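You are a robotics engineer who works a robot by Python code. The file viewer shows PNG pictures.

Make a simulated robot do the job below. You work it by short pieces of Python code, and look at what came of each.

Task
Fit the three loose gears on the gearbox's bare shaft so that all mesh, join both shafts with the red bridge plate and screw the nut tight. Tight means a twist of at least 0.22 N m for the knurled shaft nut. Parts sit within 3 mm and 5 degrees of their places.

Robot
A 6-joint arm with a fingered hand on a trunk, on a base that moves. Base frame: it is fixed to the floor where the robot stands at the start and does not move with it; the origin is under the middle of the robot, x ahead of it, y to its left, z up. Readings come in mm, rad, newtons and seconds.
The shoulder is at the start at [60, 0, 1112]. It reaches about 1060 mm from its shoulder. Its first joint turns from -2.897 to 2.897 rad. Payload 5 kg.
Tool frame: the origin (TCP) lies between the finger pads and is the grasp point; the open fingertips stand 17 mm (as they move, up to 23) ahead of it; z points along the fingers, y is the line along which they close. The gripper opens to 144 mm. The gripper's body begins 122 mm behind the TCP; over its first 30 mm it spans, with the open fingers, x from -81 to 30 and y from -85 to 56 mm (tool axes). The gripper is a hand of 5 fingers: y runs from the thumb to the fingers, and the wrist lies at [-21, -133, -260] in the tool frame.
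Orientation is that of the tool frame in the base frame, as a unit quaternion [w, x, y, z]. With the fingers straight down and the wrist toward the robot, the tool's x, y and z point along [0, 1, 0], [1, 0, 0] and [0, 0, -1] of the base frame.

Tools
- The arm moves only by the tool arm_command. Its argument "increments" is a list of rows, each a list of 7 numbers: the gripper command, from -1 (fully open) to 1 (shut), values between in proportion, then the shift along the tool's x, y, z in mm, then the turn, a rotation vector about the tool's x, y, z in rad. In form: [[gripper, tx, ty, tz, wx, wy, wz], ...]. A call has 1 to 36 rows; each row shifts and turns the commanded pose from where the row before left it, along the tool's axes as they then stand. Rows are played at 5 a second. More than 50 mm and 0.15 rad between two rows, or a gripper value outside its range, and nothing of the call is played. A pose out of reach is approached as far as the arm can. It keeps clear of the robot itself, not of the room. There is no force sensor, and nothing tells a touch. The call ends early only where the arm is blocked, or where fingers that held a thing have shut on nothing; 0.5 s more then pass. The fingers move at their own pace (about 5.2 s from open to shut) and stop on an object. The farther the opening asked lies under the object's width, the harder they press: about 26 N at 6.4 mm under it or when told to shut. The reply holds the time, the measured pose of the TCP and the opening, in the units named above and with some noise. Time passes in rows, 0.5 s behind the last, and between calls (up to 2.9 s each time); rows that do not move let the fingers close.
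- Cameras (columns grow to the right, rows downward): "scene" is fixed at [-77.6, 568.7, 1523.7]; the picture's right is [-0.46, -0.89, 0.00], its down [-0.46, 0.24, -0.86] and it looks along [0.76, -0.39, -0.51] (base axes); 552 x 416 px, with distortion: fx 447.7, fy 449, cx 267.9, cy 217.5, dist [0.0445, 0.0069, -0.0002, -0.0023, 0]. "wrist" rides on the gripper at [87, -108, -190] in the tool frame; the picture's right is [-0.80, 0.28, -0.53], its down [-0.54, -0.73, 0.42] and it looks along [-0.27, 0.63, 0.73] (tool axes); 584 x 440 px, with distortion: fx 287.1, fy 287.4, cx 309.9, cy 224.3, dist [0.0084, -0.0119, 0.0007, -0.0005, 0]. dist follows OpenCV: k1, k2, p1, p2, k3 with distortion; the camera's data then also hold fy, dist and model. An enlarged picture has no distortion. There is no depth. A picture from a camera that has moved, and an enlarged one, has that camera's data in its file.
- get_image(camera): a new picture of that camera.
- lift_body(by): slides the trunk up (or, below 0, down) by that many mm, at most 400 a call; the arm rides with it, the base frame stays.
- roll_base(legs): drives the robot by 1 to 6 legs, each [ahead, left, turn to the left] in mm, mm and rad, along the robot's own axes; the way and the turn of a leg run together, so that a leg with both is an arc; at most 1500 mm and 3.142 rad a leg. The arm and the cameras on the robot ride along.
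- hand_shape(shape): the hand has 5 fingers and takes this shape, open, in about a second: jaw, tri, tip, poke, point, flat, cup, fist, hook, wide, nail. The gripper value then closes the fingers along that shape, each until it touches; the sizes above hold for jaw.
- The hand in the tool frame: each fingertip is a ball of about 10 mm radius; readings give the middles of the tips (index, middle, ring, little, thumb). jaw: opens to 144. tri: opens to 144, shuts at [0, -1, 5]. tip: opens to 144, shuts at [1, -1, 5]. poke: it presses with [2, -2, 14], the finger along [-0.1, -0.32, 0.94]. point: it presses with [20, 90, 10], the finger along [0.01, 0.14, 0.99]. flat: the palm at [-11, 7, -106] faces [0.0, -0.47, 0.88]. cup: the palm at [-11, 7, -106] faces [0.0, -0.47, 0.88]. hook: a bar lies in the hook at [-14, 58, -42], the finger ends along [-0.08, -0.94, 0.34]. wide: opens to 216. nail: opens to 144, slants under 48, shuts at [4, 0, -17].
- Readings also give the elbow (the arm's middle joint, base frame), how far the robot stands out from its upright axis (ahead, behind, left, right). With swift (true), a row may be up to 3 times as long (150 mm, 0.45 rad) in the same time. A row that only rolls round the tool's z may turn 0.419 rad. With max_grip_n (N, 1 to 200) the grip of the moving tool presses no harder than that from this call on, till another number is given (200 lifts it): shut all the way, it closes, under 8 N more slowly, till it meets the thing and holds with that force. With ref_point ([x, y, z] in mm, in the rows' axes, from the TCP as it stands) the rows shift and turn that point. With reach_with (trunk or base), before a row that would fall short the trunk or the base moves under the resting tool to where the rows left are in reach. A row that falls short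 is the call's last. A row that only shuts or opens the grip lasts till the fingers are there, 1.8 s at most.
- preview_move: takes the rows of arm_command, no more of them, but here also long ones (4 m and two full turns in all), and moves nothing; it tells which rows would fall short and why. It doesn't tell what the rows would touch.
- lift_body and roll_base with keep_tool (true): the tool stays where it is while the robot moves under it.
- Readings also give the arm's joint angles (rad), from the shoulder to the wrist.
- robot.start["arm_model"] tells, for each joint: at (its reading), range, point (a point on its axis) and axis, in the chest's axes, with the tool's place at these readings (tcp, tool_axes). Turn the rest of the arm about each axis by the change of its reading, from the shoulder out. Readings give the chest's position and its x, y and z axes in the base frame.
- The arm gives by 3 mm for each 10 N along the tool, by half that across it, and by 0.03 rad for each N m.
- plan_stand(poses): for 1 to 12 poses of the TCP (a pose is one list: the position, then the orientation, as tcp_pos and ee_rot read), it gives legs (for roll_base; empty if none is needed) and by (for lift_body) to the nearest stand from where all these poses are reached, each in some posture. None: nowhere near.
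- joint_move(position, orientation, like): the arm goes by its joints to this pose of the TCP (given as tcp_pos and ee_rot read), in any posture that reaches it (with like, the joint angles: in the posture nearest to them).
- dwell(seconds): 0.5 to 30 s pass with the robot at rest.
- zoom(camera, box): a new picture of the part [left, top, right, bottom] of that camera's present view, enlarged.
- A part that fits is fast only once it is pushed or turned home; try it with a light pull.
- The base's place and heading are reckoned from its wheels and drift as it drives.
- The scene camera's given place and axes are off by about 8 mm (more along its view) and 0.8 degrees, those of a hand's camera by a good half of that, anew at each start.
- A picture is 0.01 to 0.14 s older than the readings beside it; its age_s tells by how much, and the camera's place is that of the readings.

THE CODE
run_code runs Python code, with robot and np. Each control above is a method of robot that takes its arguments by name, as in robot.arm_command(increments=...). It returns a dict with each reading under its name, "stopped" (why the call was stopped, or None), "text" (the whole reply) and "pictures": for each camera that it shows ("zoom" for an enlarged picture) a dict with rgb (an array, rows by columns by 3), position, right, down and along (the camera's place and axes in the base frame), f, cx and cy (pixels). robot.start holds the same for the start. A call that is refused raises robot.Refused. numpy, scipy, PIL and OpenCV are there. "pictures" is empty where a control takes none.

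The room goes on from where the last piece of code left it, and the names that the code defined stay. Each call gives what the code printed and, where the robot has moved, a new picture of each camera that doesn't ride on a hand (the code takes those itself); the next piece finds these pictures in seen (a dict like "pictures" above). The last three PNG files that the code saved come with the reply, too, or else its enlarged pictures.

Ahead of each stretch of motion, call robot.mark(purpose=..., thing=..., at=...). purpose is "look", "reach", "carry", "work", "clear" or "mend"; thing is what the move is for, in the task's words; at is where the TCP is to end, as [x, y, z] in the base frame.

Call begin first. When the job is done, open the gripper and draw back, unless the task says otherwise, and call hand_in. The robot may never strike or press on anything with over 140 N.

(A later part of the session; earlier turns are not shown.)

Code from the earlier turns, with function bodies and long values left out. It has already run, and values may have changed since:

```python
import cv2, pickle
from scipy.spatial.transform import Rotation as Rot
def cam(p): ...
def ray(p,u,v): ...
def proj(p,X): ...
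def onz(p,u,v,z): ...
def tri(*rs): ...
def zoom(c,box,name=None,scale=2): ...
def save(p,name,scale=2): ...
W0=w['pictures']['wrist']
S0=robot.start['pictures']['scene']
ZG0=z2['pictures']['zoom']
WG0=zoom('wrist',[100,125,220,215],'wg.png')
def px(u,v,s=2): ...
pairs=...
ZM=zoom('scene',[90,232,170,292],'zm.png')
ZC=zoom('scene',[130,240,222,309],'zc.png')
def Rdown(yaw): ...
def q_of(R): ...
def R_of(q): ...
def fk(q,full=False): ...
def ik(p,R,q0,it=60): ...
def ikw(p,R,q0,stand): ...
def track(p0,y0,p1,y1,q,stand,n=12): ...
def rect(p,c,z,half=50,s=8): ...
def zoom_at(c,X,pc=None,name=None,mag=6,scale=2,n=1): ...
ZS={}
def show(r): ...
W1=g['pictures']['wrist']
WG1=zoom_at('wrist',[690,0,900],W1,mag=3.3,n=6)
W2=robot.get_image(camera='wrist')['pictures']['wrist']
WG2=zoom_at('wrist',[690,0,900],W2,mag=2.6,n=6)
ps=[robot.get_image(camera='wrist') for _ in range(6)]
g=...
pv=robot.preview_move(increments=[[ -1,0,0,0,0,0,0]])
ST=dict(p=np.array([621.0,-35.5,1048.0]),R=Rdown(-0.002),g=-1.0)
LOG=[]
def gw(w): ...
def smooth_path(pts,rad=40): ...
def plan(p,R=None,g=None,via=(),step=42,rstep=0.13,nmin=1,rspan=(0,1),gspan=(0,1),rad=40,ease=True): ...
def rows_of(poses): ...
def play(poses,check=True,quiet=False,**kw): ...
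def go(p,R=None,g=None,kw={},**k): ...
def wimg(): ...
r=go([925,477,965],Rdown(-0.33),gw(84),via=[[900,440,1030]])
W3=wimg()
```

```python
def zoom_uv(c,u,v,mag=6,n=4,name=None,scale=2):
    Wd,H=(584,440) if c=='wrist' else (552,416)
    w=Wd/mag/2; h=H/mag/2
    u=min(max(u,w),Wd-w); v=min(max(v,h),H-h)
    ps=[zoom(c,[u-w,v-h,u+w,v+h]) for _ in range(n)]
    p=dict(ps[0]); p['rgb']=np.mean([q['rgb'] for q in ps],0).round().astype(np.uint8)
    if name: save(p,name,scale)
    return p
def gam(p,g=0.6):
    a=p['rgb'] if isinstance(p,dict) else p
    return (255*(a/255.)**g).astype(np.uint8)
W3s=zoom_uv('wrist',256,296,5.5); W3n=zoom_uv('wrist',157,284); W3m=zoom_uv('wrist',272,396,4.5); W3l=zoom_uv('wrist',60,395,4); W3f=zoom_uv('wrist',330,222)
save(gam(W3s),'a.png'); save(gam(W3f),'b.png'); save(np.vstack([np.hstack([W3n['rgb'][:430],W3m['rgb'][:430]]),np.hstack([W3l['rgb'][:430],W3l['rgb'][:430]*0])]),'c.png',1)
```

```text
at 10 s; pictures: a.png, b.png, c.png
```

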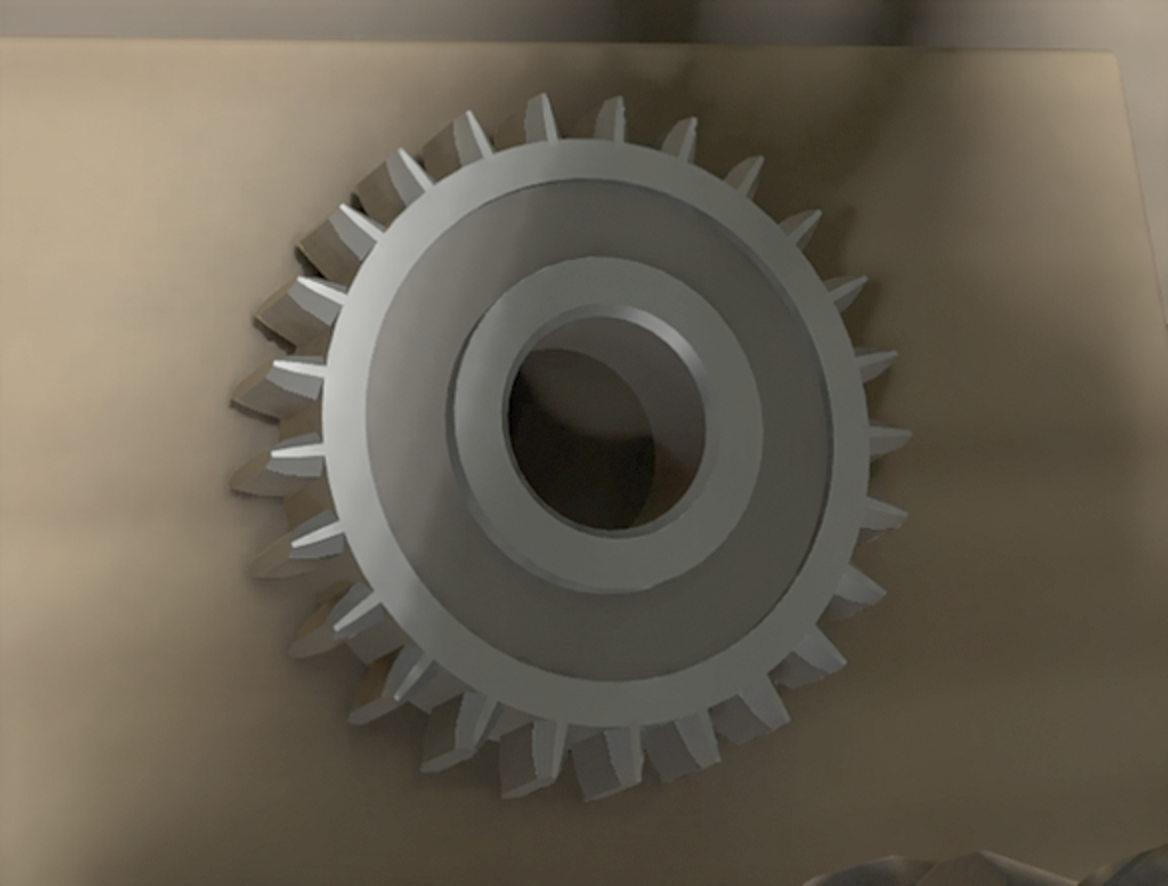

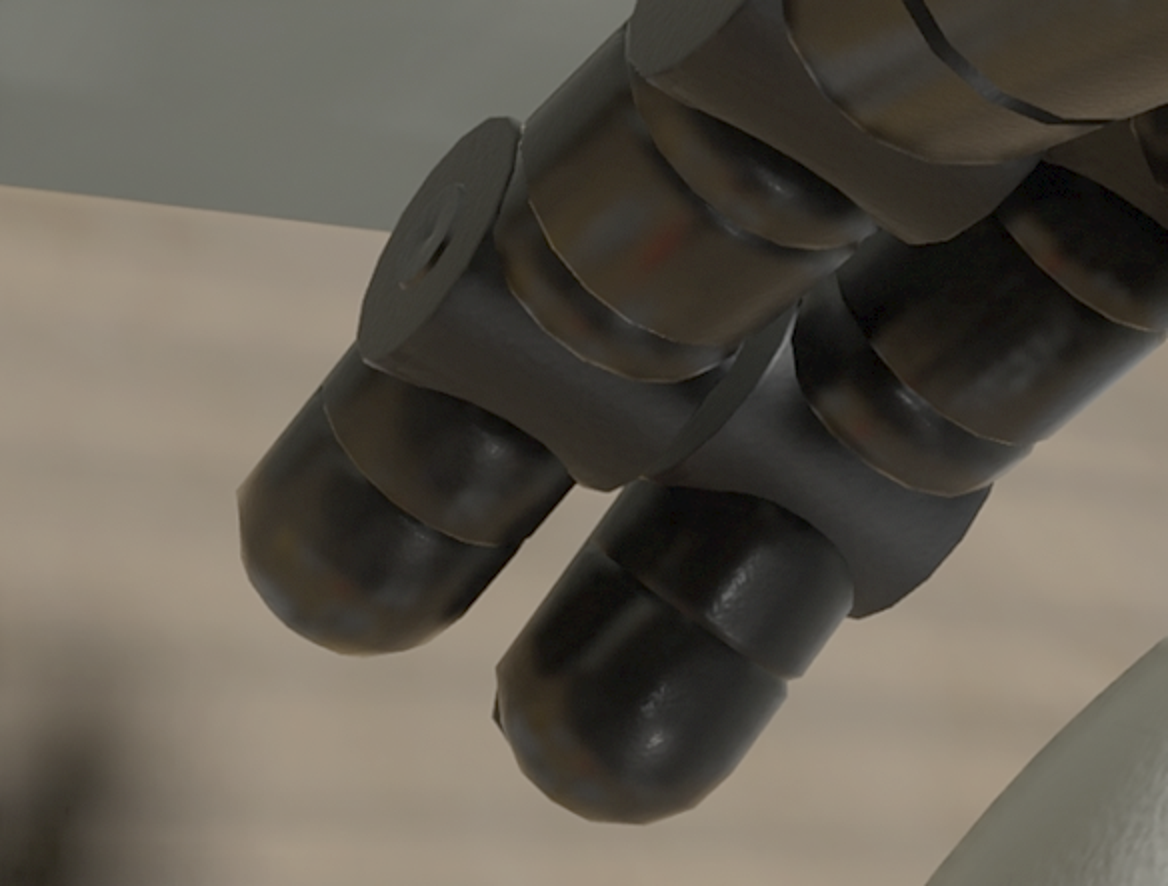

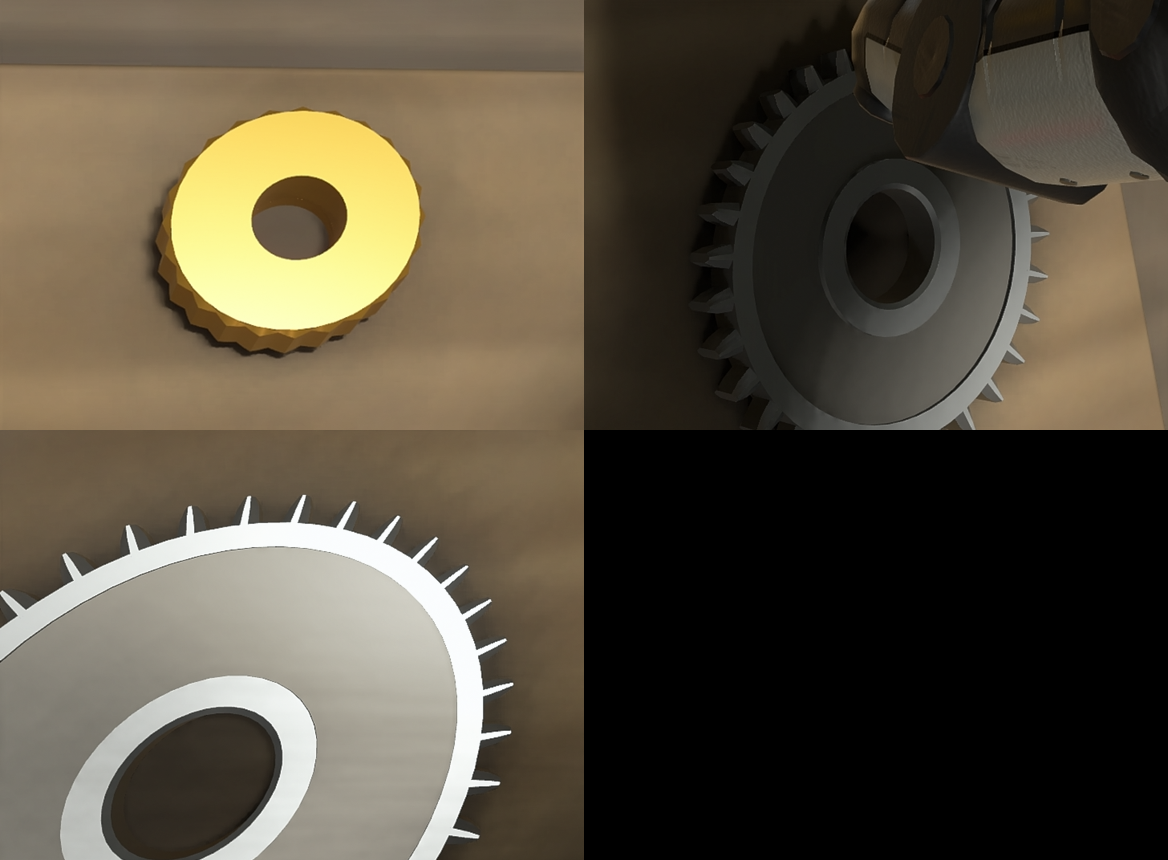

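```python
from scipy.ndimage import map_coordinates, gaussian_filter, gaussian_filter1d
from scipy.optimize import least_squares
def basis(n):
    n=np.array(n,float); n/=np.linalg.norm(n); a=np.array([1.,0,0])-n[0]*n; a/=np.linalg.norm(a); return a,np.cross(n,a),n
def circ(c,r,th,n=(0,0,1)):
    a,b,_=basis(n); return np.array(c)+r*(np.cos(th)[:,None]*a+np.sin(th)[:,None]*b)
def edges(p,c,r,n=(0,0,1),srch=5,arcs=None,N=120,sign=0,thr=1.0):
    th=np.linspace(0,2*np.pi,N,endpoint=False)
    if arcs is not None:
        m=np.zeros(N,bool)
        for a0,a1 in arcs: m|=((np.degrees(th)-a0)%360)<=((a1-a0)%360)
        th=th[m]
    uv=proj(p,circ(c,r,th,n)); t=proj(p,circ(c,r,th+1e-3,n))-uv; t/=np.linalg.norm(t,axis=1)[:,None]
    nn=np.stack([t[:,1],-t[:,0]],1); nn*=np.sign(np.sum(nn*(uv-proj(p,c)),1))[:,None]
    if '_sm' not in p: p['_sm']=gaussian_filter(255*(p['rgb']/255.)**0.6,(0.7,0.7,0))
    s=np.arange(-srch-1,srch+1.01,0.25); pts=uv[:,None,:]+s[None,:,None]*nn[:,None,:]
    prof=np.stack([map_coordinates(p['_sm'][...,k],[pts[...,1],pts[...,0]],order=1,mode='nearest') for k in range(3)],-1)
    d=gaussian_filter1d(prof,2,axis=1,order=1)*4
    gm=np.linalg.norm(d,axis=-1)/1.73 if sign==0 else sign*d.mean(-1)
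    gm[:,:4]=-1; gm[:,-4:]=-1
    i=gm.argmax(1); k=np.arange(len(i)); H,Wd=p['rgb'].shape[:2]
    ok=(i>4)&(i<len(s)-5)&(gm[k,i]>thr)&(uv[:,0]>3)&(uv[:,0]<Wd-4)&(uv[:,1]>3)&(uv[:,1]<H-4)
    i=np.clip(i,1,len(s)-2); y0,y1,y2=gm[k,i-1],gm[k,i],gm[k,i+1]
    off=s[i]+0.25*0.5*(y0-y2)/np.minimum(y0-2*y1+y2,-1e-9)
    return th[ok],(uv+off[:,None]*nn)[ok],nn[ok]
def fitc(p,c,r,n=(0,0,1),srchs=(6,3,2),fixr=False,**k):
    # circle in the plane through c; with fixr the range is solved instead of the radius
    c=np.array(c,float); a,b,n=basis(n); r0=r
    for s in srchs:
        th,e,nn=edges(p,c,r,n,s,**k)
        f=lambda x: np.sum((proj(p,circ(c+x[0]*a+x[1]*b,r+x[2],th,n))-e)*nn,1)
        o=least_squares(f,[0,0,0],loss='cauchy',f_scale=0.3*s/2); c=c+o.x[0]*a+o.x[1]*b; r+=o.x[2]
    if fixr: c=p['position']+(c-p['position'])*r0/r; r=r0
    return dict(c=c,r=r,n=n,uv=proj(p,c)[0],k=r/np.linalg.norm(c-p['position']),res=np.median(np.abs(o.fun)),N=len(th),e=e)
def draw(p,circs=(),pts=(),name=None,scale=2,g=0.7):
    im=cv2.resize(gam(p,g),None,fx=scale,fy=scale,interpolation=cv2.INTER_CUBIC)
    for f in circs:
        for u,v in (proj(p,circ(f['c'],f['r'],np.linspace(0,2*np.pi,f.get('m',48),endpoint=False),f.get('n',(0,0,1))))+0.5)*scale-0.5:
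            cv2.circle(im,(int(round(u)),int(round(v))),1,f.get('col',(0,255,0)),-1)
    for X in pts:
        u,v=(proj(p,X)[0]+0.5)*scale-0.5; cv2.drawMarker(im,(int(round(u)),int(round(v))),(255,0,0),cv2.MARKER_CROSS,7,1)
    if name: save(im,name,1)
    return im
def tile(ims,cols=2):
    H=max(i.shape[0] for i in ims); Wd=max(i.shape[1] for i in ims); rows=(len(ims)+cols-1)//cols
    o=np.zeros((H*rows,Wd*cols,3),np.uint8)
    for k,i in enumerate(ims): o[k//cols*H:k//cols*H+i.shape[0],k%cols*Wd:k%cols*Wd+i.shape[1]]=i
    return o
def c3(p,pts,z,s=2):
    P=np.array([onz(p,*px(u,v,s),z) for u,v in pts])[:,:2]
    x=np.linalg.lstsq(np.c_[2*P,np.ones(len(P))],(P**2).sum(1),rcond=None)[0]
    return np.array([x[0],x[1],z]),np.sqrt(x[2]+x[0]**2+x[1]**2)
OBS=[]
def add(view,p,name,c,r,**k):
    f=fitc(p,c,r,**k); OBS[:]=[o for o in OBS if not(o['view']==view and o['name']==name)]
    OBS.append(dict(view=view,p=p,name=name,**f)); print(view,name,f['c'],round(f['r'],2),round(f['res'],2),f['N']); return f
ims=[]
f=add('w3',W3s,'small',*c3(W3s,[(323,410),(590,139),(870,440),(610,727)],880),srchs=(4,2)); ims.append(draw(W3s,[f],scale=1))
f=add('w3',W3n,'nut',*c3(W3n,[(251,220),(300,176),(347,215),(298,260)],883,1),srchs=(4,2)); ims.append(draw(W3n,[f],scale=1))
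f=add('w3',W3m,'med',*c3(W3m,[(733-584,260),(800-584,112),(1031-584,235),(960-584,412),(770-584,393)],880,1),srchs=(4,2)); ims.append(draw(W3m,[f],scale=1))
f=add('w3',W3l,'large',*c3(W3l,[(50,595-430),(275,522-430),(484,710-430),(440,850-430)],880,1),srchs=(4,2)); ims.append(draw(W3l,[f],scale=1))
save(tile(ims),'a.png',1)
ims=[]
for k,c,r in (('small',[933.5-1.3,477.4+0.3,875],28.1),('med',[840.8-1.4,449.9+0.4,875],34.5),('large',[824.5-1.1,616.6+0.1,875],40.7)):
    f=add('s',ZS[k],k,c,r,srchs=(3,2,1.5)); ims.append(draw(ZS[k],[f],scale=1))
f=add('s',ZS['nut'],'nut',[928.5,574.16,875],6.6,srchs=(3,2)); ims.append(draw(ZS['nut'],[f],scale=1))
save(tile(ims),'b.png',1.3)
```

```text
w3 small [938.207 484.56  880.   ] 27.25 0.14 105
w3 nut [930.98  577.183 883.   ] 6.08 0.07 120
w3 med [848.691 458.079 880.   ] 33.22 0.16 67
w3 large [834.136 617.886 880.   ] 39.4 0.07 50
s small [931.997 477.831 875.   ] 28.34 0.14 115
s med [839.156 450.33  875.   ] 34.64 0.17 117
s large [823.455 616.7   875.   ] 40.77 0.21 116
s nut [928.563 574.277 875.   ] 6.25 0.06 120
at 10 s; pictures: a.png, b.png
```

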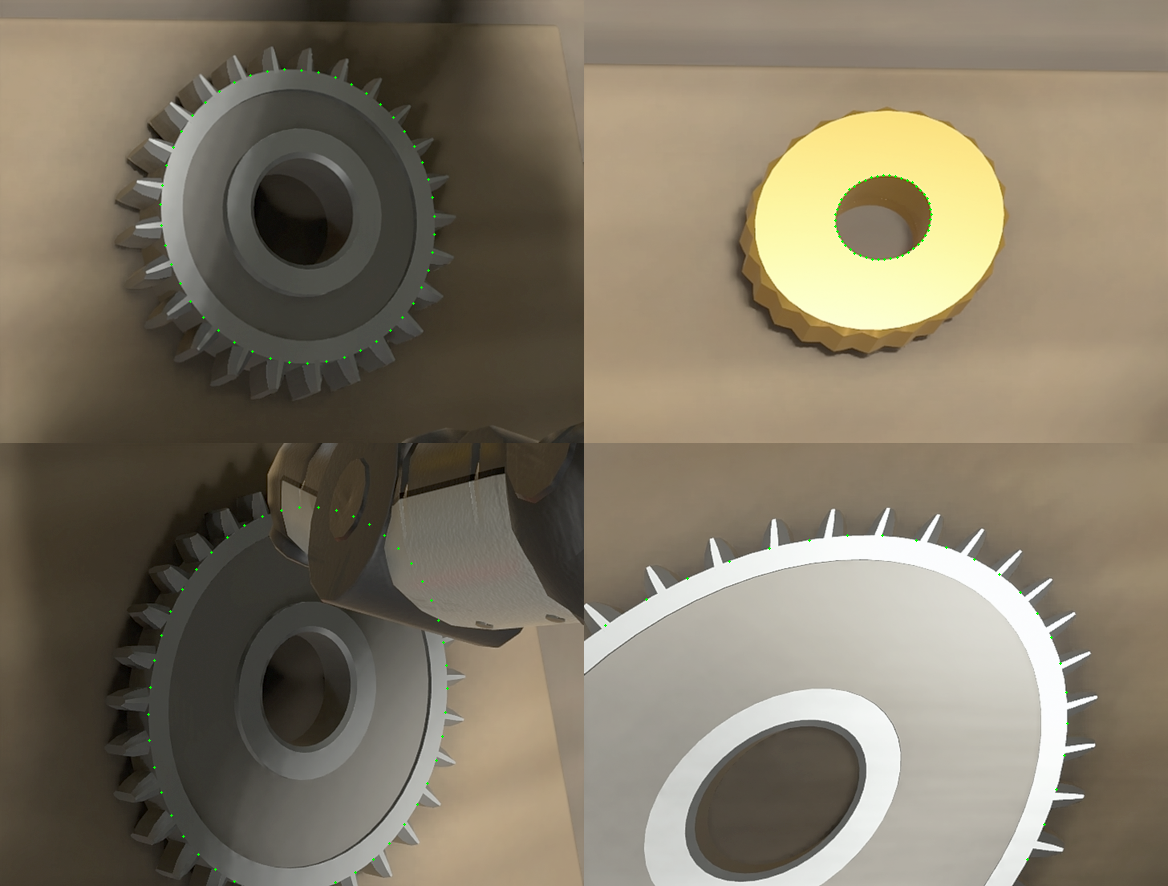

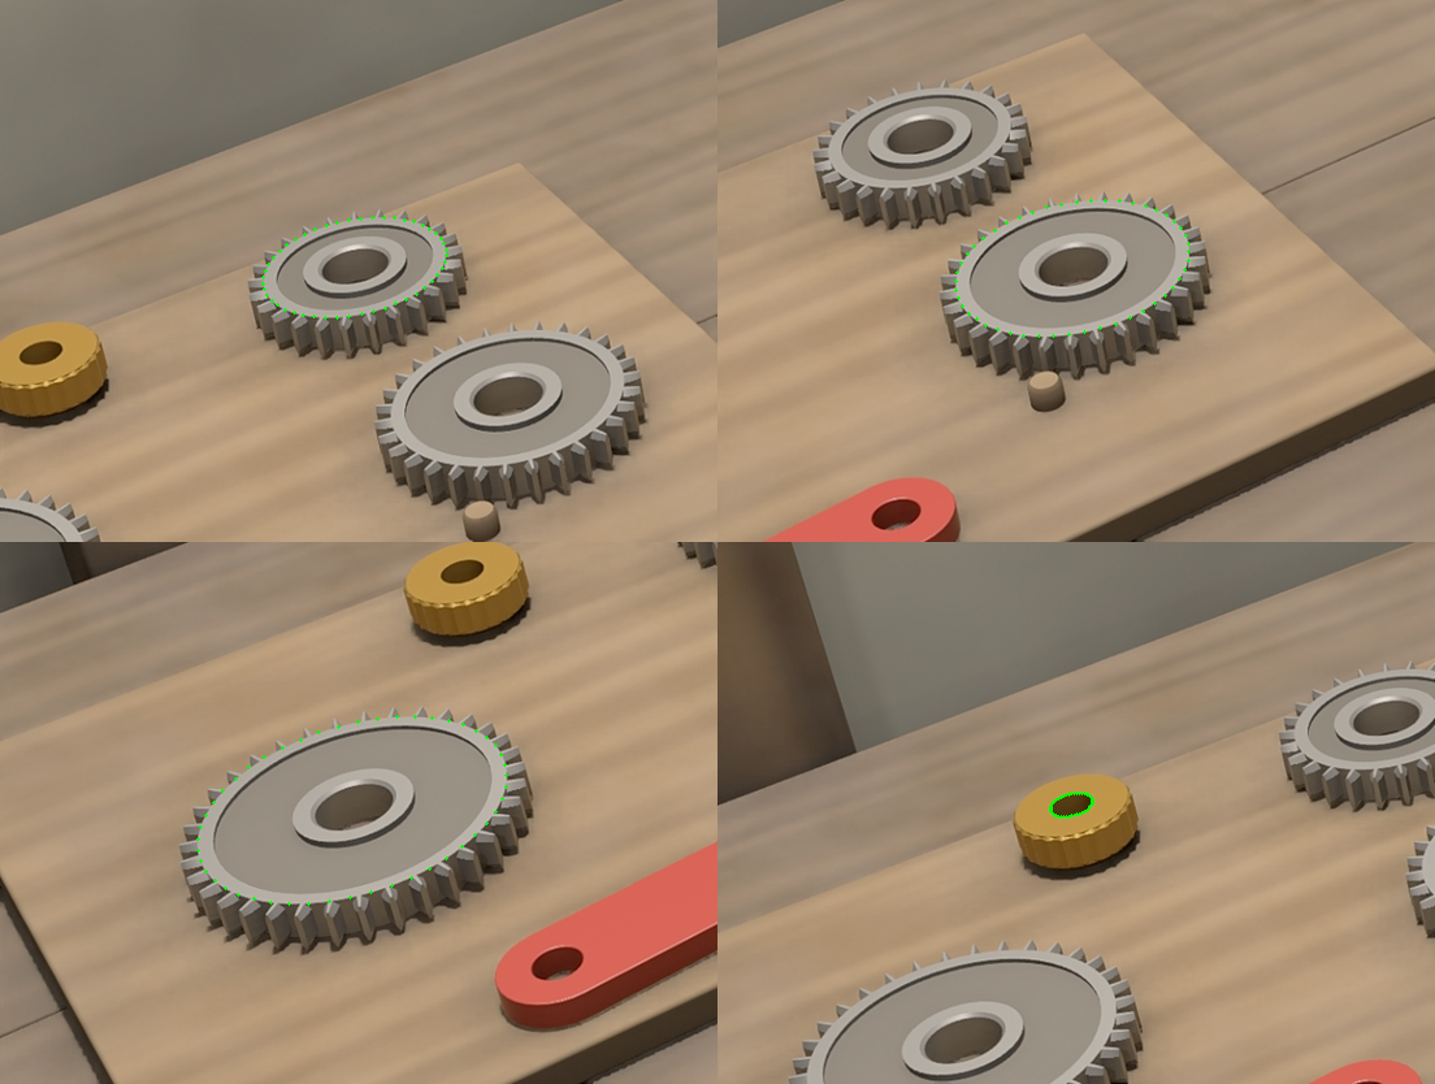

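```python
ZF3=zoom_uv('scene',115,215,name=None); save(gam(ZF3),'b.png')
def addpt(view,p,name,u,v,s=2,sig=0.6):
    OBS[:]=[o for o in OBS if not(o['view']==view and o['name']==name)]
    OBS.append(dict(view=view,p=p,name=name,uv=np.array(px(u,v,s)),sig=sig))
for k,(a,b) in pairs.items():
    if k[1].isdigit(): addpt('s',ZG0,k,*a); addpt('w0',WG0,k,*b)
addpt('w0',WG0,'b6',656,218)
for k,a,b in [('b1',(281,274),(292,281)),('b2',(213,424),(231,417)),('b3',(444,608),(454,602)),('b4',(805,639),(785,640)),('b5',(855,442),(820,461)),('b6',(565,273),(554,294))]:
    addpt('w1',WG1,k,*a); addpt('w2',WG2,k,*b)
addpt('s',ZC,'c1',640,441,sig=1); addpt('w2',W2,'c1',15,141,sig=0.7); addpt('s',ZM,'c2',652,35,sig=1); addpt('w3',W3s,'c2',1115,51,sig=1.5)
ims=[]
for v,p,bt,ft,col in [('s',ZG0,(622,190),(422,319),[(527,440),(600,479),(680,447),(655,415)]),('w0',WG0,(839,268),(495,135),[(676,460),(720,400),(700,512),(775,541),(859,485)]),('w1',WG1,(741,407),(493,336),[(591,480),(650,416),(645,536),(610,523),(700,513)]),('w2',WG2,(746,405),(511,327),[(588,485),(635,428),(640,538),(603,520),(685,520)])]:
    fs=[add(v,p,'bare',onz(p,*px(*bt),943),5.0,srchs=(3,2,1.5)),add(v,p,'fix',onz(p,*px(*ft),932),4.7,srchs=(3,2,1.5))]
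    fs.append(add(v,p,'collar',*c3(p,col,880),srchs=(2,1.5),arcs=[(30,250)]))
    ims.append(draw(p,fs,scale=1.5))
save(tile(ims),'a.png',1)
```

```text
s bare [692.543 -24.056 943.   ] 4.97 0.08 120
s fix [683.811  30.688 932.   ] 4.57 0.08 109
s collar [691.483 -23.422 880.   ] 16.37 0.25 57
w0 bare [698.504 -24.207 943.   ] 4.91 0.1 120
w0 fix [689.424  31.93  932.   ] 4.48 0.07 120
w0 collar [699.034 -23.838 880.   ] 16.21 0.09 63
w1 bare [698.912 -22.282 943.   ] 4.83 0.09 120
w1 fix [689.13   32.805 932.   ] 4.47 0.05 120
w1 collar [699.053 -22.287 880.   ] 16.2 0.09 69
w2 bare [698.783 -22.47  943.   ] 4.79 0.07 120
w2 fix [689.481  32.142 932.   ] 4.44 0.07 120
w2 collar [699.241 -22.526 880.   ] 16.04 0.08 63
at 10 s; pictures: b.png, a.png
```

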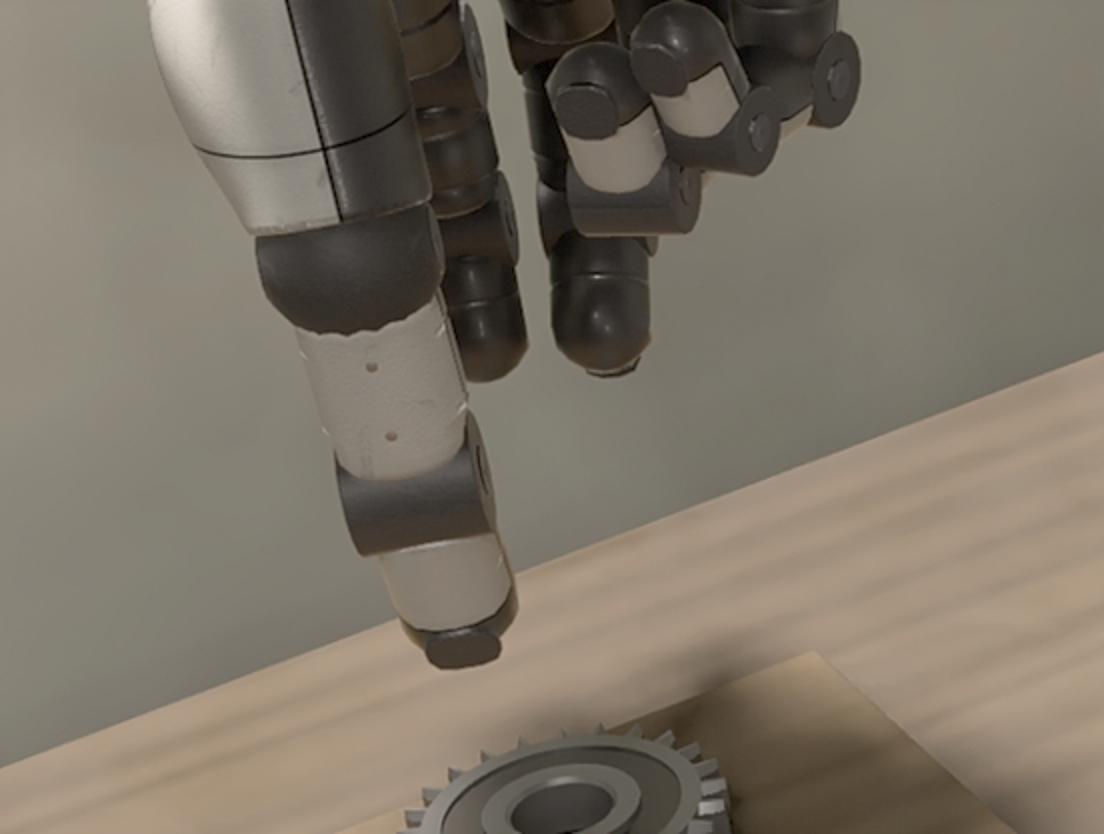

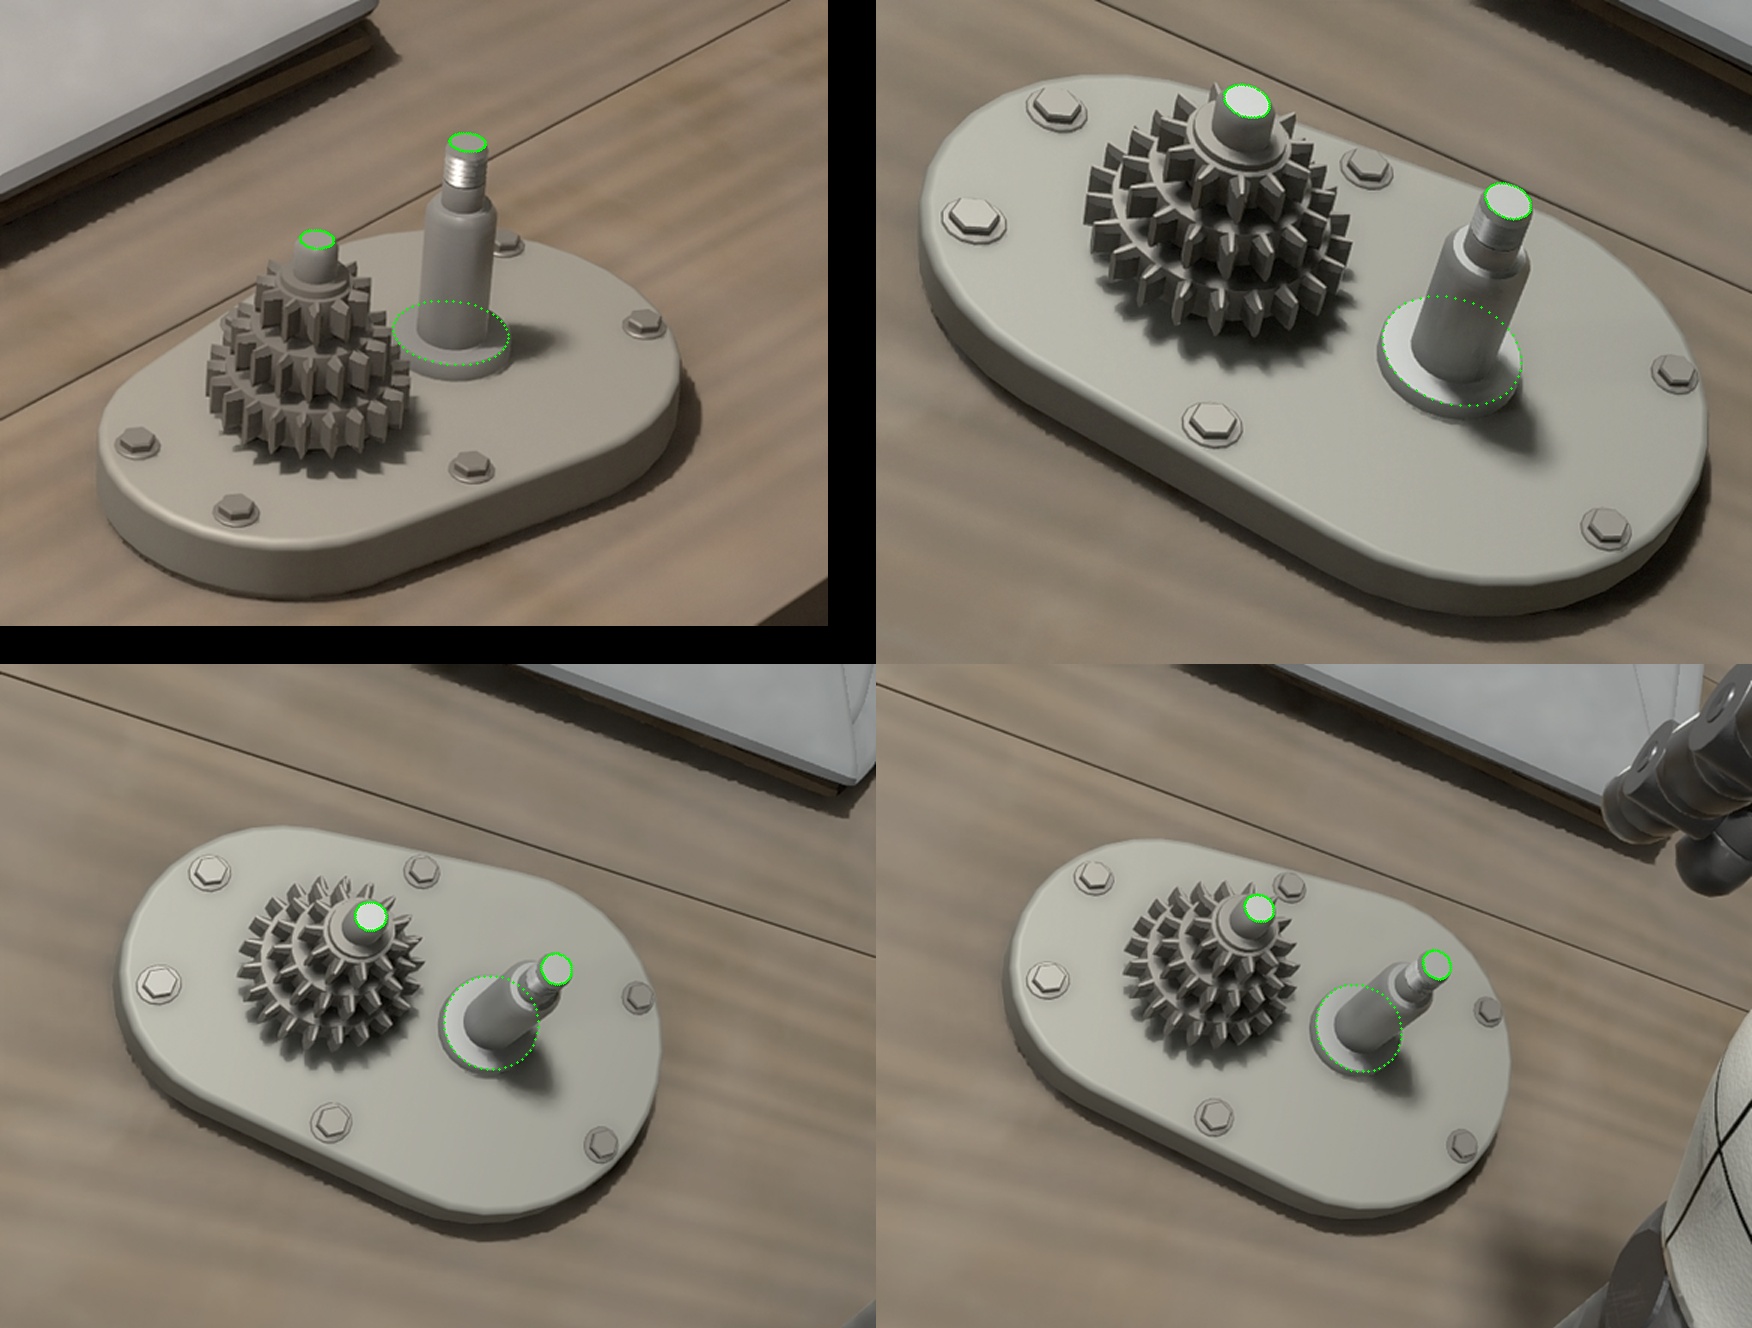

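```python
def orth(M):
    U,_,V=np.linalg.svd(M); return U@V
def camR(p): return orth(np.stack([p['right'],p['down'],p['along']],1))
MR=orth(np.array([[-0.7965,0.2836,-0.5339],[-0.5419,-0.7265,0.4226],[-0.268,0.626,0.7324]]).T); MP=np.array([87,-108,-190.])
def setpose(p,o,R):
    q=dict(p); q.update(position=np.array(o),right=R[:,0],down=R[:,1],along=R[:,2]); return q
VIEWS={}
def addview(v,p,r=None,cmd=None,loose=1):
    Rt=camR(p)@MR.T; t=p['position']-Rt@MP; ts=[t]
    if r is not None: ts.append(np.array(r))
    if cmd is not None: ts.append(np.array(cmd))
    VIEWS[v]=dict(R=Rt,t=np.mean(ts,0),s=0.9/np.sqrt(len(ts))*np.array([loose,loose,1]),sr=0.001*np.array([1,1,loose*2-1]))
addview('w0',W0,[473.8,-214.3,1167.6],[473.2,-214,1168.2],loose=5); addview('w1',W1,[621.0,-35.5,1168.2],[620.8,-35.5,1168.2]); addview('w2',W2,[623.1,-35.1,1048.1],[620.8,-35.5,1048.2]); addview('w3',W3,[924.8,477.4,964.4],[925,477,965])
TIPS=[dict(view='w3',cam='w3',p=W3f,tip=[12.7,52.1,5.9],r='ri',pts=[(239,520),(243,560),(290,625),(360,655),(420,645)]),
 dict(view='w3',cam='w3',p=W3f,tip=[-13.0,51.8,6.0],r='rm',pts=[(497,690),(507,745),(560,805),(630,824),(690,808)]),
 dict(view='w3',cam='s',p=ZF3,tip=[-13.0,51.8,6.0],r='rm',pts=[(552,325),(565,355),(600,371),(640,355),(651,325)]),
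 dict(view='w3',cam='s',p=ZF3,tip=[12.7,52.1,5.9],r='ri',pts=[(528,340),(515,369),(485,382)])]
E=lambda v: Rot.from_rotvec(v).as_matrix()
def BA(extra=None,verbose=True):
    names=sorted({o['name'] for o in OBS}); idx={}; x0=[]
    def al(k,v): idx[k]=slice(len(x0),len(x0)+len(v)); x0.extend(v)
    al('m',[0]*6); al('s',[0]*6); al('ri',[9.5]); al('rm',[10]); al('rt',[11])
    for v in VIEWS: al(v,[0]*6)
    for n in names:
        o=[o for o in OBS if o['name']==n][0]
        al('P'+n,list(o['c']) if 'c' in o else list(onz(o['p'],*o['uv'],872)))
        if 'r' in o: al('r'+n,[o['r']])
    def tool(x,v): d=x[idx[v]]; return VIEWS[v]['t']+d[:3],E(d[3:])@VIEWS[v]['R']
    def pose(x,v):
        if v=='s': d=x[idx['s']]; return S0['position']+d[:3],camR(S0)@E(d[3:])
        t,R=tool(x,v); m=x[idx['m']]; return t+R@(MP+m[:3]),R@MR@E(m[3:])
    def res(x,rep=False):
        r=[x[idx['m']]/[3,3,3,.006,.006,.006],x[idx['s']]/[8,8,8,.012,.012,.012],(x[idx['rt']]-11)]
        for v in VIEWS: r.append(x[idx[v]]/np.r_[VIEWS[v]['s'],VIEWS[v]['sr']])
        ps={v:pose(x,v) for v in ['s',*VIEWS]}
        for o in OBS:
            p=setpose(o['p'],*ps[o['view']]); X=x[idx['P'+o['name']]]
            e=(proj(p,X)[0]-o['uv']); r.append(e/o.get('sig',0.25)); e2=0
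            if 'k' in o:
                e2=(x[idx['r'+o['name']]]/np.linalg.norm(X-p['position'])-o['k'])*p['f']; r.append(e2/0.3)
            if rep and (np.abs(e).max()>0.8 or abs(e2)>0.6): print('   big',o['view'],o['name'],e,e2)
        for T in TIPS:
            p=setpose(T['p'],*ps[T['cam']]); t,R=tool(x,T['view']); X=t+R@T['tip']
            e=np.array([np.linalg.norm(np.cross(X-p['position'],ray(p,*px(u,v))[1])) for u,v in T['pts']])-x[idx[T['r']]]
            r.append(e/0.5)
            if rep: print('   tip',T['cam'],T['r'],e)
        P=lambda n:x[idx['P'+n]]
        r.append((P('bare')[:2]-P('collar')[:2])/0.05)
        r.append(np.array([P('small')[2]-P('med')[2],P('small')[2]-P('large')[2],P('c1')[2]-P('c2')[2]]+[P('b1')[2]-P('b%d'%k)[2] for k in range(2,7)])/0.05)
        if extra: r.append(extra(P))
        return np.concatenate(r)
    o=least_squares(res,np.array(x0,float),x_scale='jac',loss='soft_l1',f_scale=2); x=o.x
    C=np.linalg.pinv(o.jac.T@o.jac); sd=np.sqrt(np.diag(C))
    out=dict(P={n:x[idx['P'+n]] for n in names},r={n:x[idx['r'+n]][0] for n in names if 'r'+n in idx},mp=MP+x[idx['m']][:3],mR=MR@E(x[idx['m']][3:]),pose={v:pose(x,v) for v in ['s',*VIEWS]},tool={v:tool(x,v) for v in VIEWS})
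    if verbose:
        res(x,True); print('cost',o.cost,len(o.fun))
        for k in idx: print(k,x[idx[k]].round(4).tolist(),'+-',sd[idx[k]][:3])
    return out
CAL=BA(); print(np.linalg.norm((CAL['P']['bare']-CAL['P']['fix'])[:2]),CAL['tool']['w3'][0])
```

```text
tip w3 ri [-0.601 -0.316 -0.149  0.28   0.286]
   tip w3 rm [ 0.368  0.269  0.018 -0.094 -0.121]
   tip s rm [ 0.267  0.029 -0.162 -0.209 -0.351]
   tip s ri [ 0.059  0.392 -0.005]
cost 14.403488343047375 179
m [-0.7913, -0.662, 5.3356, -0.0009, 0.0021, -0.0038] +- [0.485 0.735 0.634]
s [5.5492, -4.1148, -10.4163, -0.0007, -0.0044, 0.0021] +- [1.767 2.618 1.66 ]
ri [10.2859] +- [0.357]
rm [9.8081] +- [0.293]
rt [11.0] +- [1.]
w0 [-1.203, -1.0924, -0.0335, 0.0001, 0.0002, -0.0016] +- [0.946 0.811 0.446]
w1 [0.1623, -0.2523, -0.0479, 0.0001, -0.0, 0.0002] +- [0.419 0.406 0.437]
w2 [-0.2582, 0.1732, 0.0349, -0.0001, 0.0001, 0.0003] +- [0.423 0.395 0.396]
w3 [0.1156, 0.135, 0.0835, -0.0003, -0.0002, -0.0004] +- [0.515 0.515 0.463]
Pb1 [703.1085, 78.7969, 862.5704] +- [0.998 0.463 1.103]
Pb2 [663.8774, 70.9684, 862.5681] +- [0.939 0.468 1.103]
Pb3 [650.708, 3.0856, 862.5755] +- [0.896 0.498 1.104]
Pb4 [685.7455, -81.8376, 862.575] +- [0.934 0.599 1.104]
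Pb5 [740.7382, -70.9505, 862.5644] +- [1.017 0.621 1.104]
Pb6 [740.9421, 20.9053, 862.5685] +- [1.059 0.514 1.104]
Pbare [703.5023, -26.1215, 928.9069] +- [0.939 0.504 1.048]
rbare [4.98] +- [0.068]
Pc1 [767.6835, 360.3045, 849.7986] +- [1.121 0.645 0.854]
Pc2 [1000.1395, 413.4636, 849.7987] +- [0.875 0.672 0.853]
Pcollar [703.5091, -26.1301, 864.9263] +- [0.941 0.509 1.128]
rcollar [16.5143] +- [0.082]
Pfix [692.3908, 30.3502, 919.8154] +- [0.927 0.446 1.038]
rfix [4.5599] +- [0.067]
Plarge [831.8792, 617.6255, 864.3848] +- [0.861 0.716 0.689]
rlarge [40.9618] +- [0.096]
Pmed [847.1865, 451.0082, 864.3827] +- [0.698 0.59  0.684]
rmed [34.6583] +- [0.081]
Pnut [932.7616, 575.3562, 867.3096] +- [0.807 0.66  0.724]
rnut [6.3185] +- [0.05]
Psmall [940.4358, 478.8113, 864.3823] +- [0.721 0.585 0.685]
rsmall [28.4006] +- [0.068]
57.55449138573262 [925.174 477.187 964.355]
at 10 s; pictures: none, as the robot has not moved
```

```python
def cor(p,view=None):
    # picture with calibrated pose
    if view is not None: return setpose(p,*CAL['pose'][view])
    if np.linalg.norm(p['position']-S0['position'])<1e-3: return setpose(p,*CAL['pose']['s'])
    Rt=camR(p)@MR.T; t=p['position']-Rt@MP
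    return setpose(p,t+Rt@CAL['mp'],Rt@CAL['mR'])
def intool(p): return setpose(p,CAL['mp'],CAL['mR'])
P=CAL['P']; ps=cor(W3s,'w3'); c=P['small']
tips=[(543,95),(620,97),(694,119),(762,157),(820,211),(866,277),(897,353),(911,434),(907,515),(886,591),(846,660),(789,718),(719,760),(638,780),(552,778),(470,750),(396,698),(335,629),(293,544),(272,454),(274,363),(299,278),(341,205),(401,150),(470,112)]
X=np.array([onz(ps,*px(u,v),c[2]) for u,v in tips])-c
print(np.linalg.norm(X,axis=1).mean(), np.angle(np.mean(np.exp(25j*np.arctan2(X[:,1],X[:,0]))))/25)
for (u,v),k in (((231,402),20),((254,321),21),((296,246),22),((231,488),19)):
    print('tooth bottom',tri(ray(ps,*px(u,v)),(c+X[k],np.array([0,0,1.]))))
def on_axis(p,f,c):
    Xa,e=tri(ray(p,*f['uv']),(np.array(c),np.array([0,0,1.]))); return round(Xa[2],2),round(f['k']*np.linalg.norm(Xa-p['position']),2),round(2*e[0],2)
f1=fitc(ps,*c3(ps,[(455,410),(600,257),(763,430),(615,590)],866),srchs=(2,1.5)); print('hub',on_axis(ps,f1,c))
f2=fitc(ps,*c3(ps,[(510,410),(600,317),(706,430),(615,530)],865),srchs=(2,1.5)); print('bore',on_axis(ps,f2,c))
pz=cor(ZS['small']); f3=fitc(pz,c+[0,0,1],16.2,srchs=(2,1.5),sign=-1); print('hub s',on_axis(pz,f3,c))
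ph=np.angle(np.mean(np.exp(25j*np.arctan2(X[:,1],X[:,0]))))/25
th=ph+np.arange(25)*2*np.pi/25
im=draw(pz,[],list(circ(c,33.75,th))+list(circ(c-[0,0,12],33.75,th))+list(circ(c-[0,0,14],33.75,th)),scale=5)
save(im[600:1450,850:1950],'a.png',1)
# side view of the shafts, rectified on the vertical plane facing the scene camera
def side(p,c,z0,z1,half=35,s=12):
    d=np.array(c[:2])-p['position'][:2]; d/=np.linalg.norm(d); a=np.array([d[1],-d[0]])
    g=(np.arange(int(2*half*s))+0.5)/s-half; zz=z1-(np.arange(int((z1-z0)*s))+0.5)/s
    Gx,Z=np.meshgrid(g,zz); Pn=np.stack([c[0]+a[0]*Gx,c[1]+a[1]*Gx,Z],-1)
    uv=proj(p,Pn.reshape(-1,3)).reshape(*Z.shape,2).astype(np.float32)
    im=cv2.remap(gam(p,0.7),uv[...,0],uv[...,1],cv2.INTER_CUBIC)
    for z in range(int(np.ceil(z0/5)*5),int(z1),5):
        v=int((z1-z)*s); cv2.line(im,(0,v),(12,v),(255,255,0),1); cv2.putText(im,str(z),(14,v+4),0,0.4,(255,255,0))
    return im
pg=cor(ZG0)
save(np.hstack([side(pg,P['fix'],845,940),side(pg,P['bare'],845,940,20)]),'b.png',1)
```

```text
33.22151552586351 0.07202947168037657
tooth bottom (array([939.976, 511.889, 851.339]), [0.21217995975393222, 0.21217995975407566])
tooth bottom (array([948.304, 510.801, 850.688]), [0.22757035050967112, 0.2275703505095306])
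tooth bottom (array([956.169, 507.984, 851.29 ]), [0.11042348920286825, 0.11042348920292738])
tooth bottom (array([931.734, 510.789, 852.223]), [0.1807579408918251, 0.1807579408916174])
hub (np.float64(865.27), np.float64(16.02), 0.01)
bore (np.float64(864.26), np.float64(10.32), 0.0)
hub s (np.float64(865.23), np.float64(16.03), 0.01)
at 10 s; pictures: a.png, b.png
```

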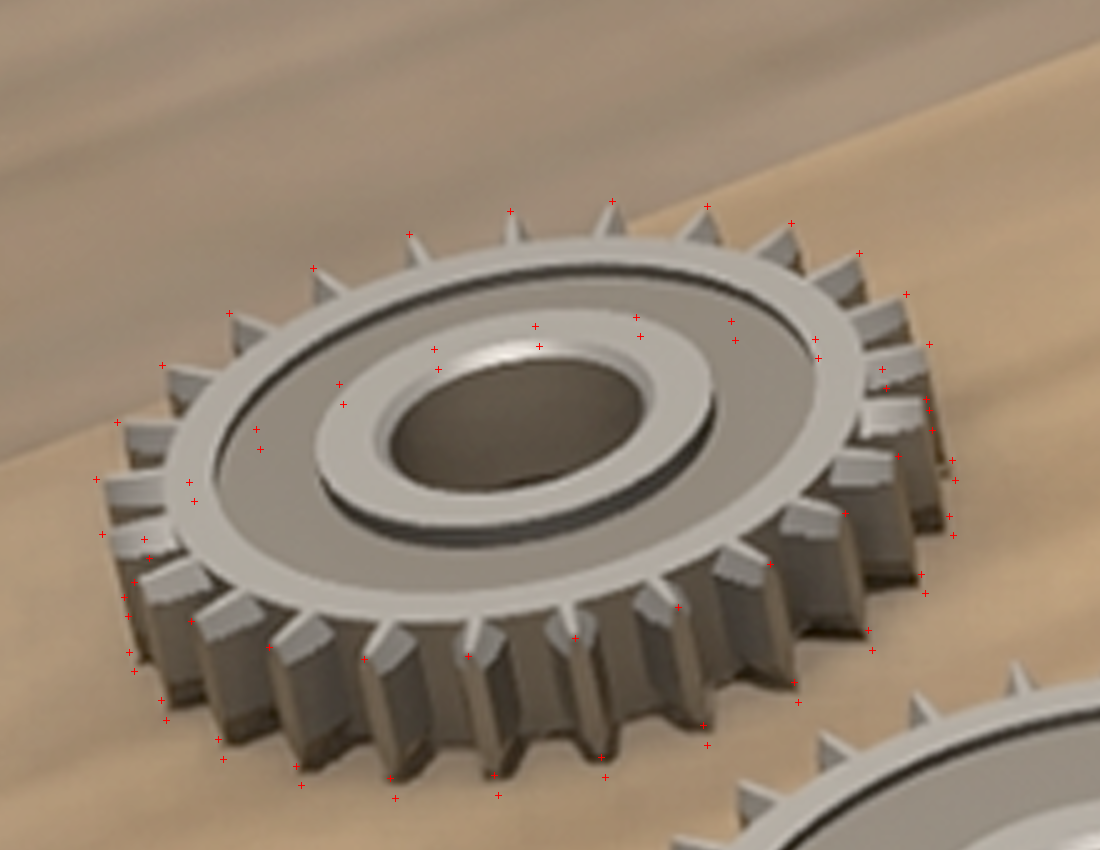

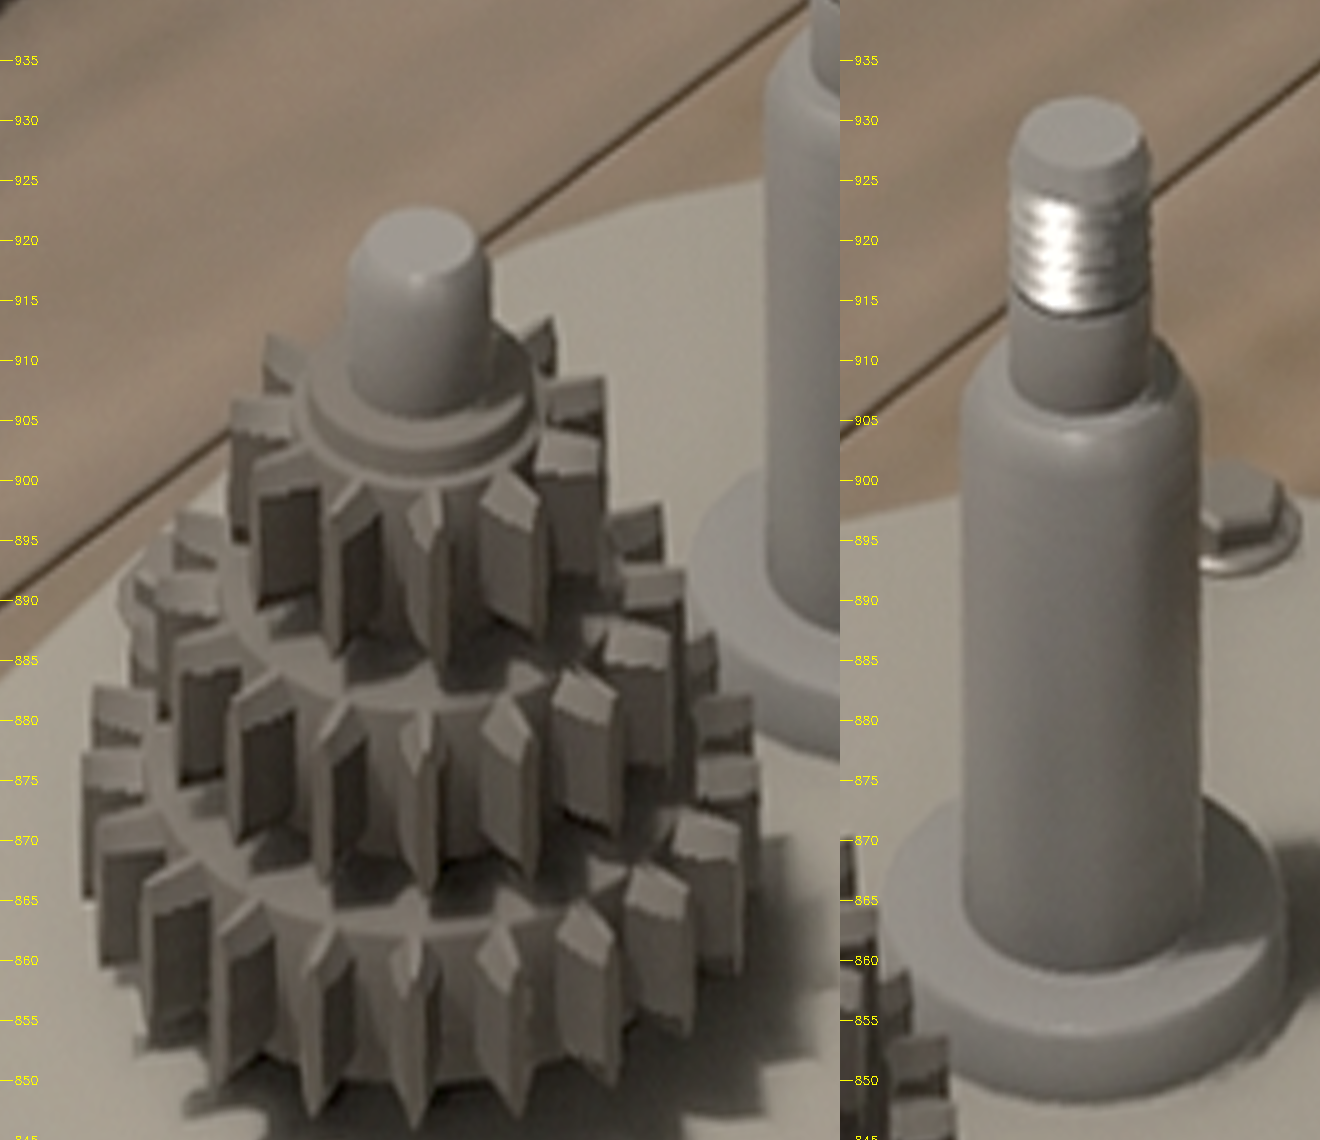

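```python
GE=dict(small=dict(N=25,rr=28.39,rt=33.25),med=dict(N=30,rr=34.64,rt=39.5),large=dict(N=35,rr=40.89,rt=45.75))
def phase(p,c,N,rr,n=(0,0,1),arcs=None):
    th=np.linspace(0,2*np.pi,1440,endpoint=False); gray=(255*(p['rgb']/255.)**0.6)[...,2]
    v=np.mean([map_coordinates(gray,proj(p,circ(c,rr+d,th,n))[:,::-1].T,order=1,mode='nearest') for d in (1,1.5,2,2.5,3)],0)
    w=0.4/(rr+2)/(th[1]); rid=gaussian_filter1d(v,w*0.6,mode='wrap')-gaussian_filter1d(v,w*2,mode='wrap')
    if arcs is not None:
        m=np.zeros(len(th),bool)
        for a0,a1 in arcs: m|=((np.degrees(th)-a0)%360)<=((a1-a0)%360)
        rid=rid*m
    phs=np.linspace(0,2*np.pi/N,120,endpoint=False)
    sc=[np.clip(np.interp((f+np.arange(N)*2*np.pi/N)%(2*np.pi),th,rid),-15,15).sum() for f in phs]
    return phs[int(np.argmax(sc))]
def wz(Xt,mag=6,n=3):
    # wrist zoom around a tool-frame point
    u,v=proj(intool(W0),np.array(Xt,float))[0]; return zoom_uv('wrist',u,v,mag,n)
def sz(X,mag=6,n=3):
    u,v=proj(cor(S0),np.array(X,float))[0]; return cor(zoom_uv('scene',u,v,mag,n))
print(phase(ps,c,25,28.39))
yaw=0.072-2*2*np.pi/25; R=Rdown(yaw)
tp=np.r_[P['small'][:2],868.4]-R@[0,0.7,0]
robot.mark(purpose='reach',thing='small gear',at=tp.tolist())
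r=go(tp,R,via=[tp+[0,0,35]],step=22,rspan=(0,0.7),rad=25)
p=wz([0,0,5],3.2); pt=intool(p)
f=fitc(pt,[0,0.7,4],28.39,srchs=(10,6,3,2),fixr=True); print(f['c'],f['res'],f['N'])
draw(pt,[f],name='a.png')
save(gam(sz(P['small'])),'b.png')
```

```text
0.07330382858376185
7 rows; cmd [939.8   479.103 868.4  ] err [-0.5   -0.703  0.7  ] [-0.004 -0.     0.003]
{'time_s': 11.2, 'tcp_pos': [939.3, 478.4, 869.1], 'ee_rot': [0.002, 0.841, 0.541, -0.001], 'width': 84.3, 'stopped': None}
  tips [[12.7, 52.1, 5.9], [-13.2, 51.7, 4.9], [-34.7, -9.7, -79.2], [-51.0, -12.3, -88.1], [0.1, -53.1, 5.5]]
  q [-0.51, 0.805, 0.0, 1.054, -0.942, 1.133, 0.911] chest [149.2, 181.0, 991.4]
[0.4   1.046 4.489] 0.17131223350848035 107
at 11 s; pictures: scene, a.png, b.png
```

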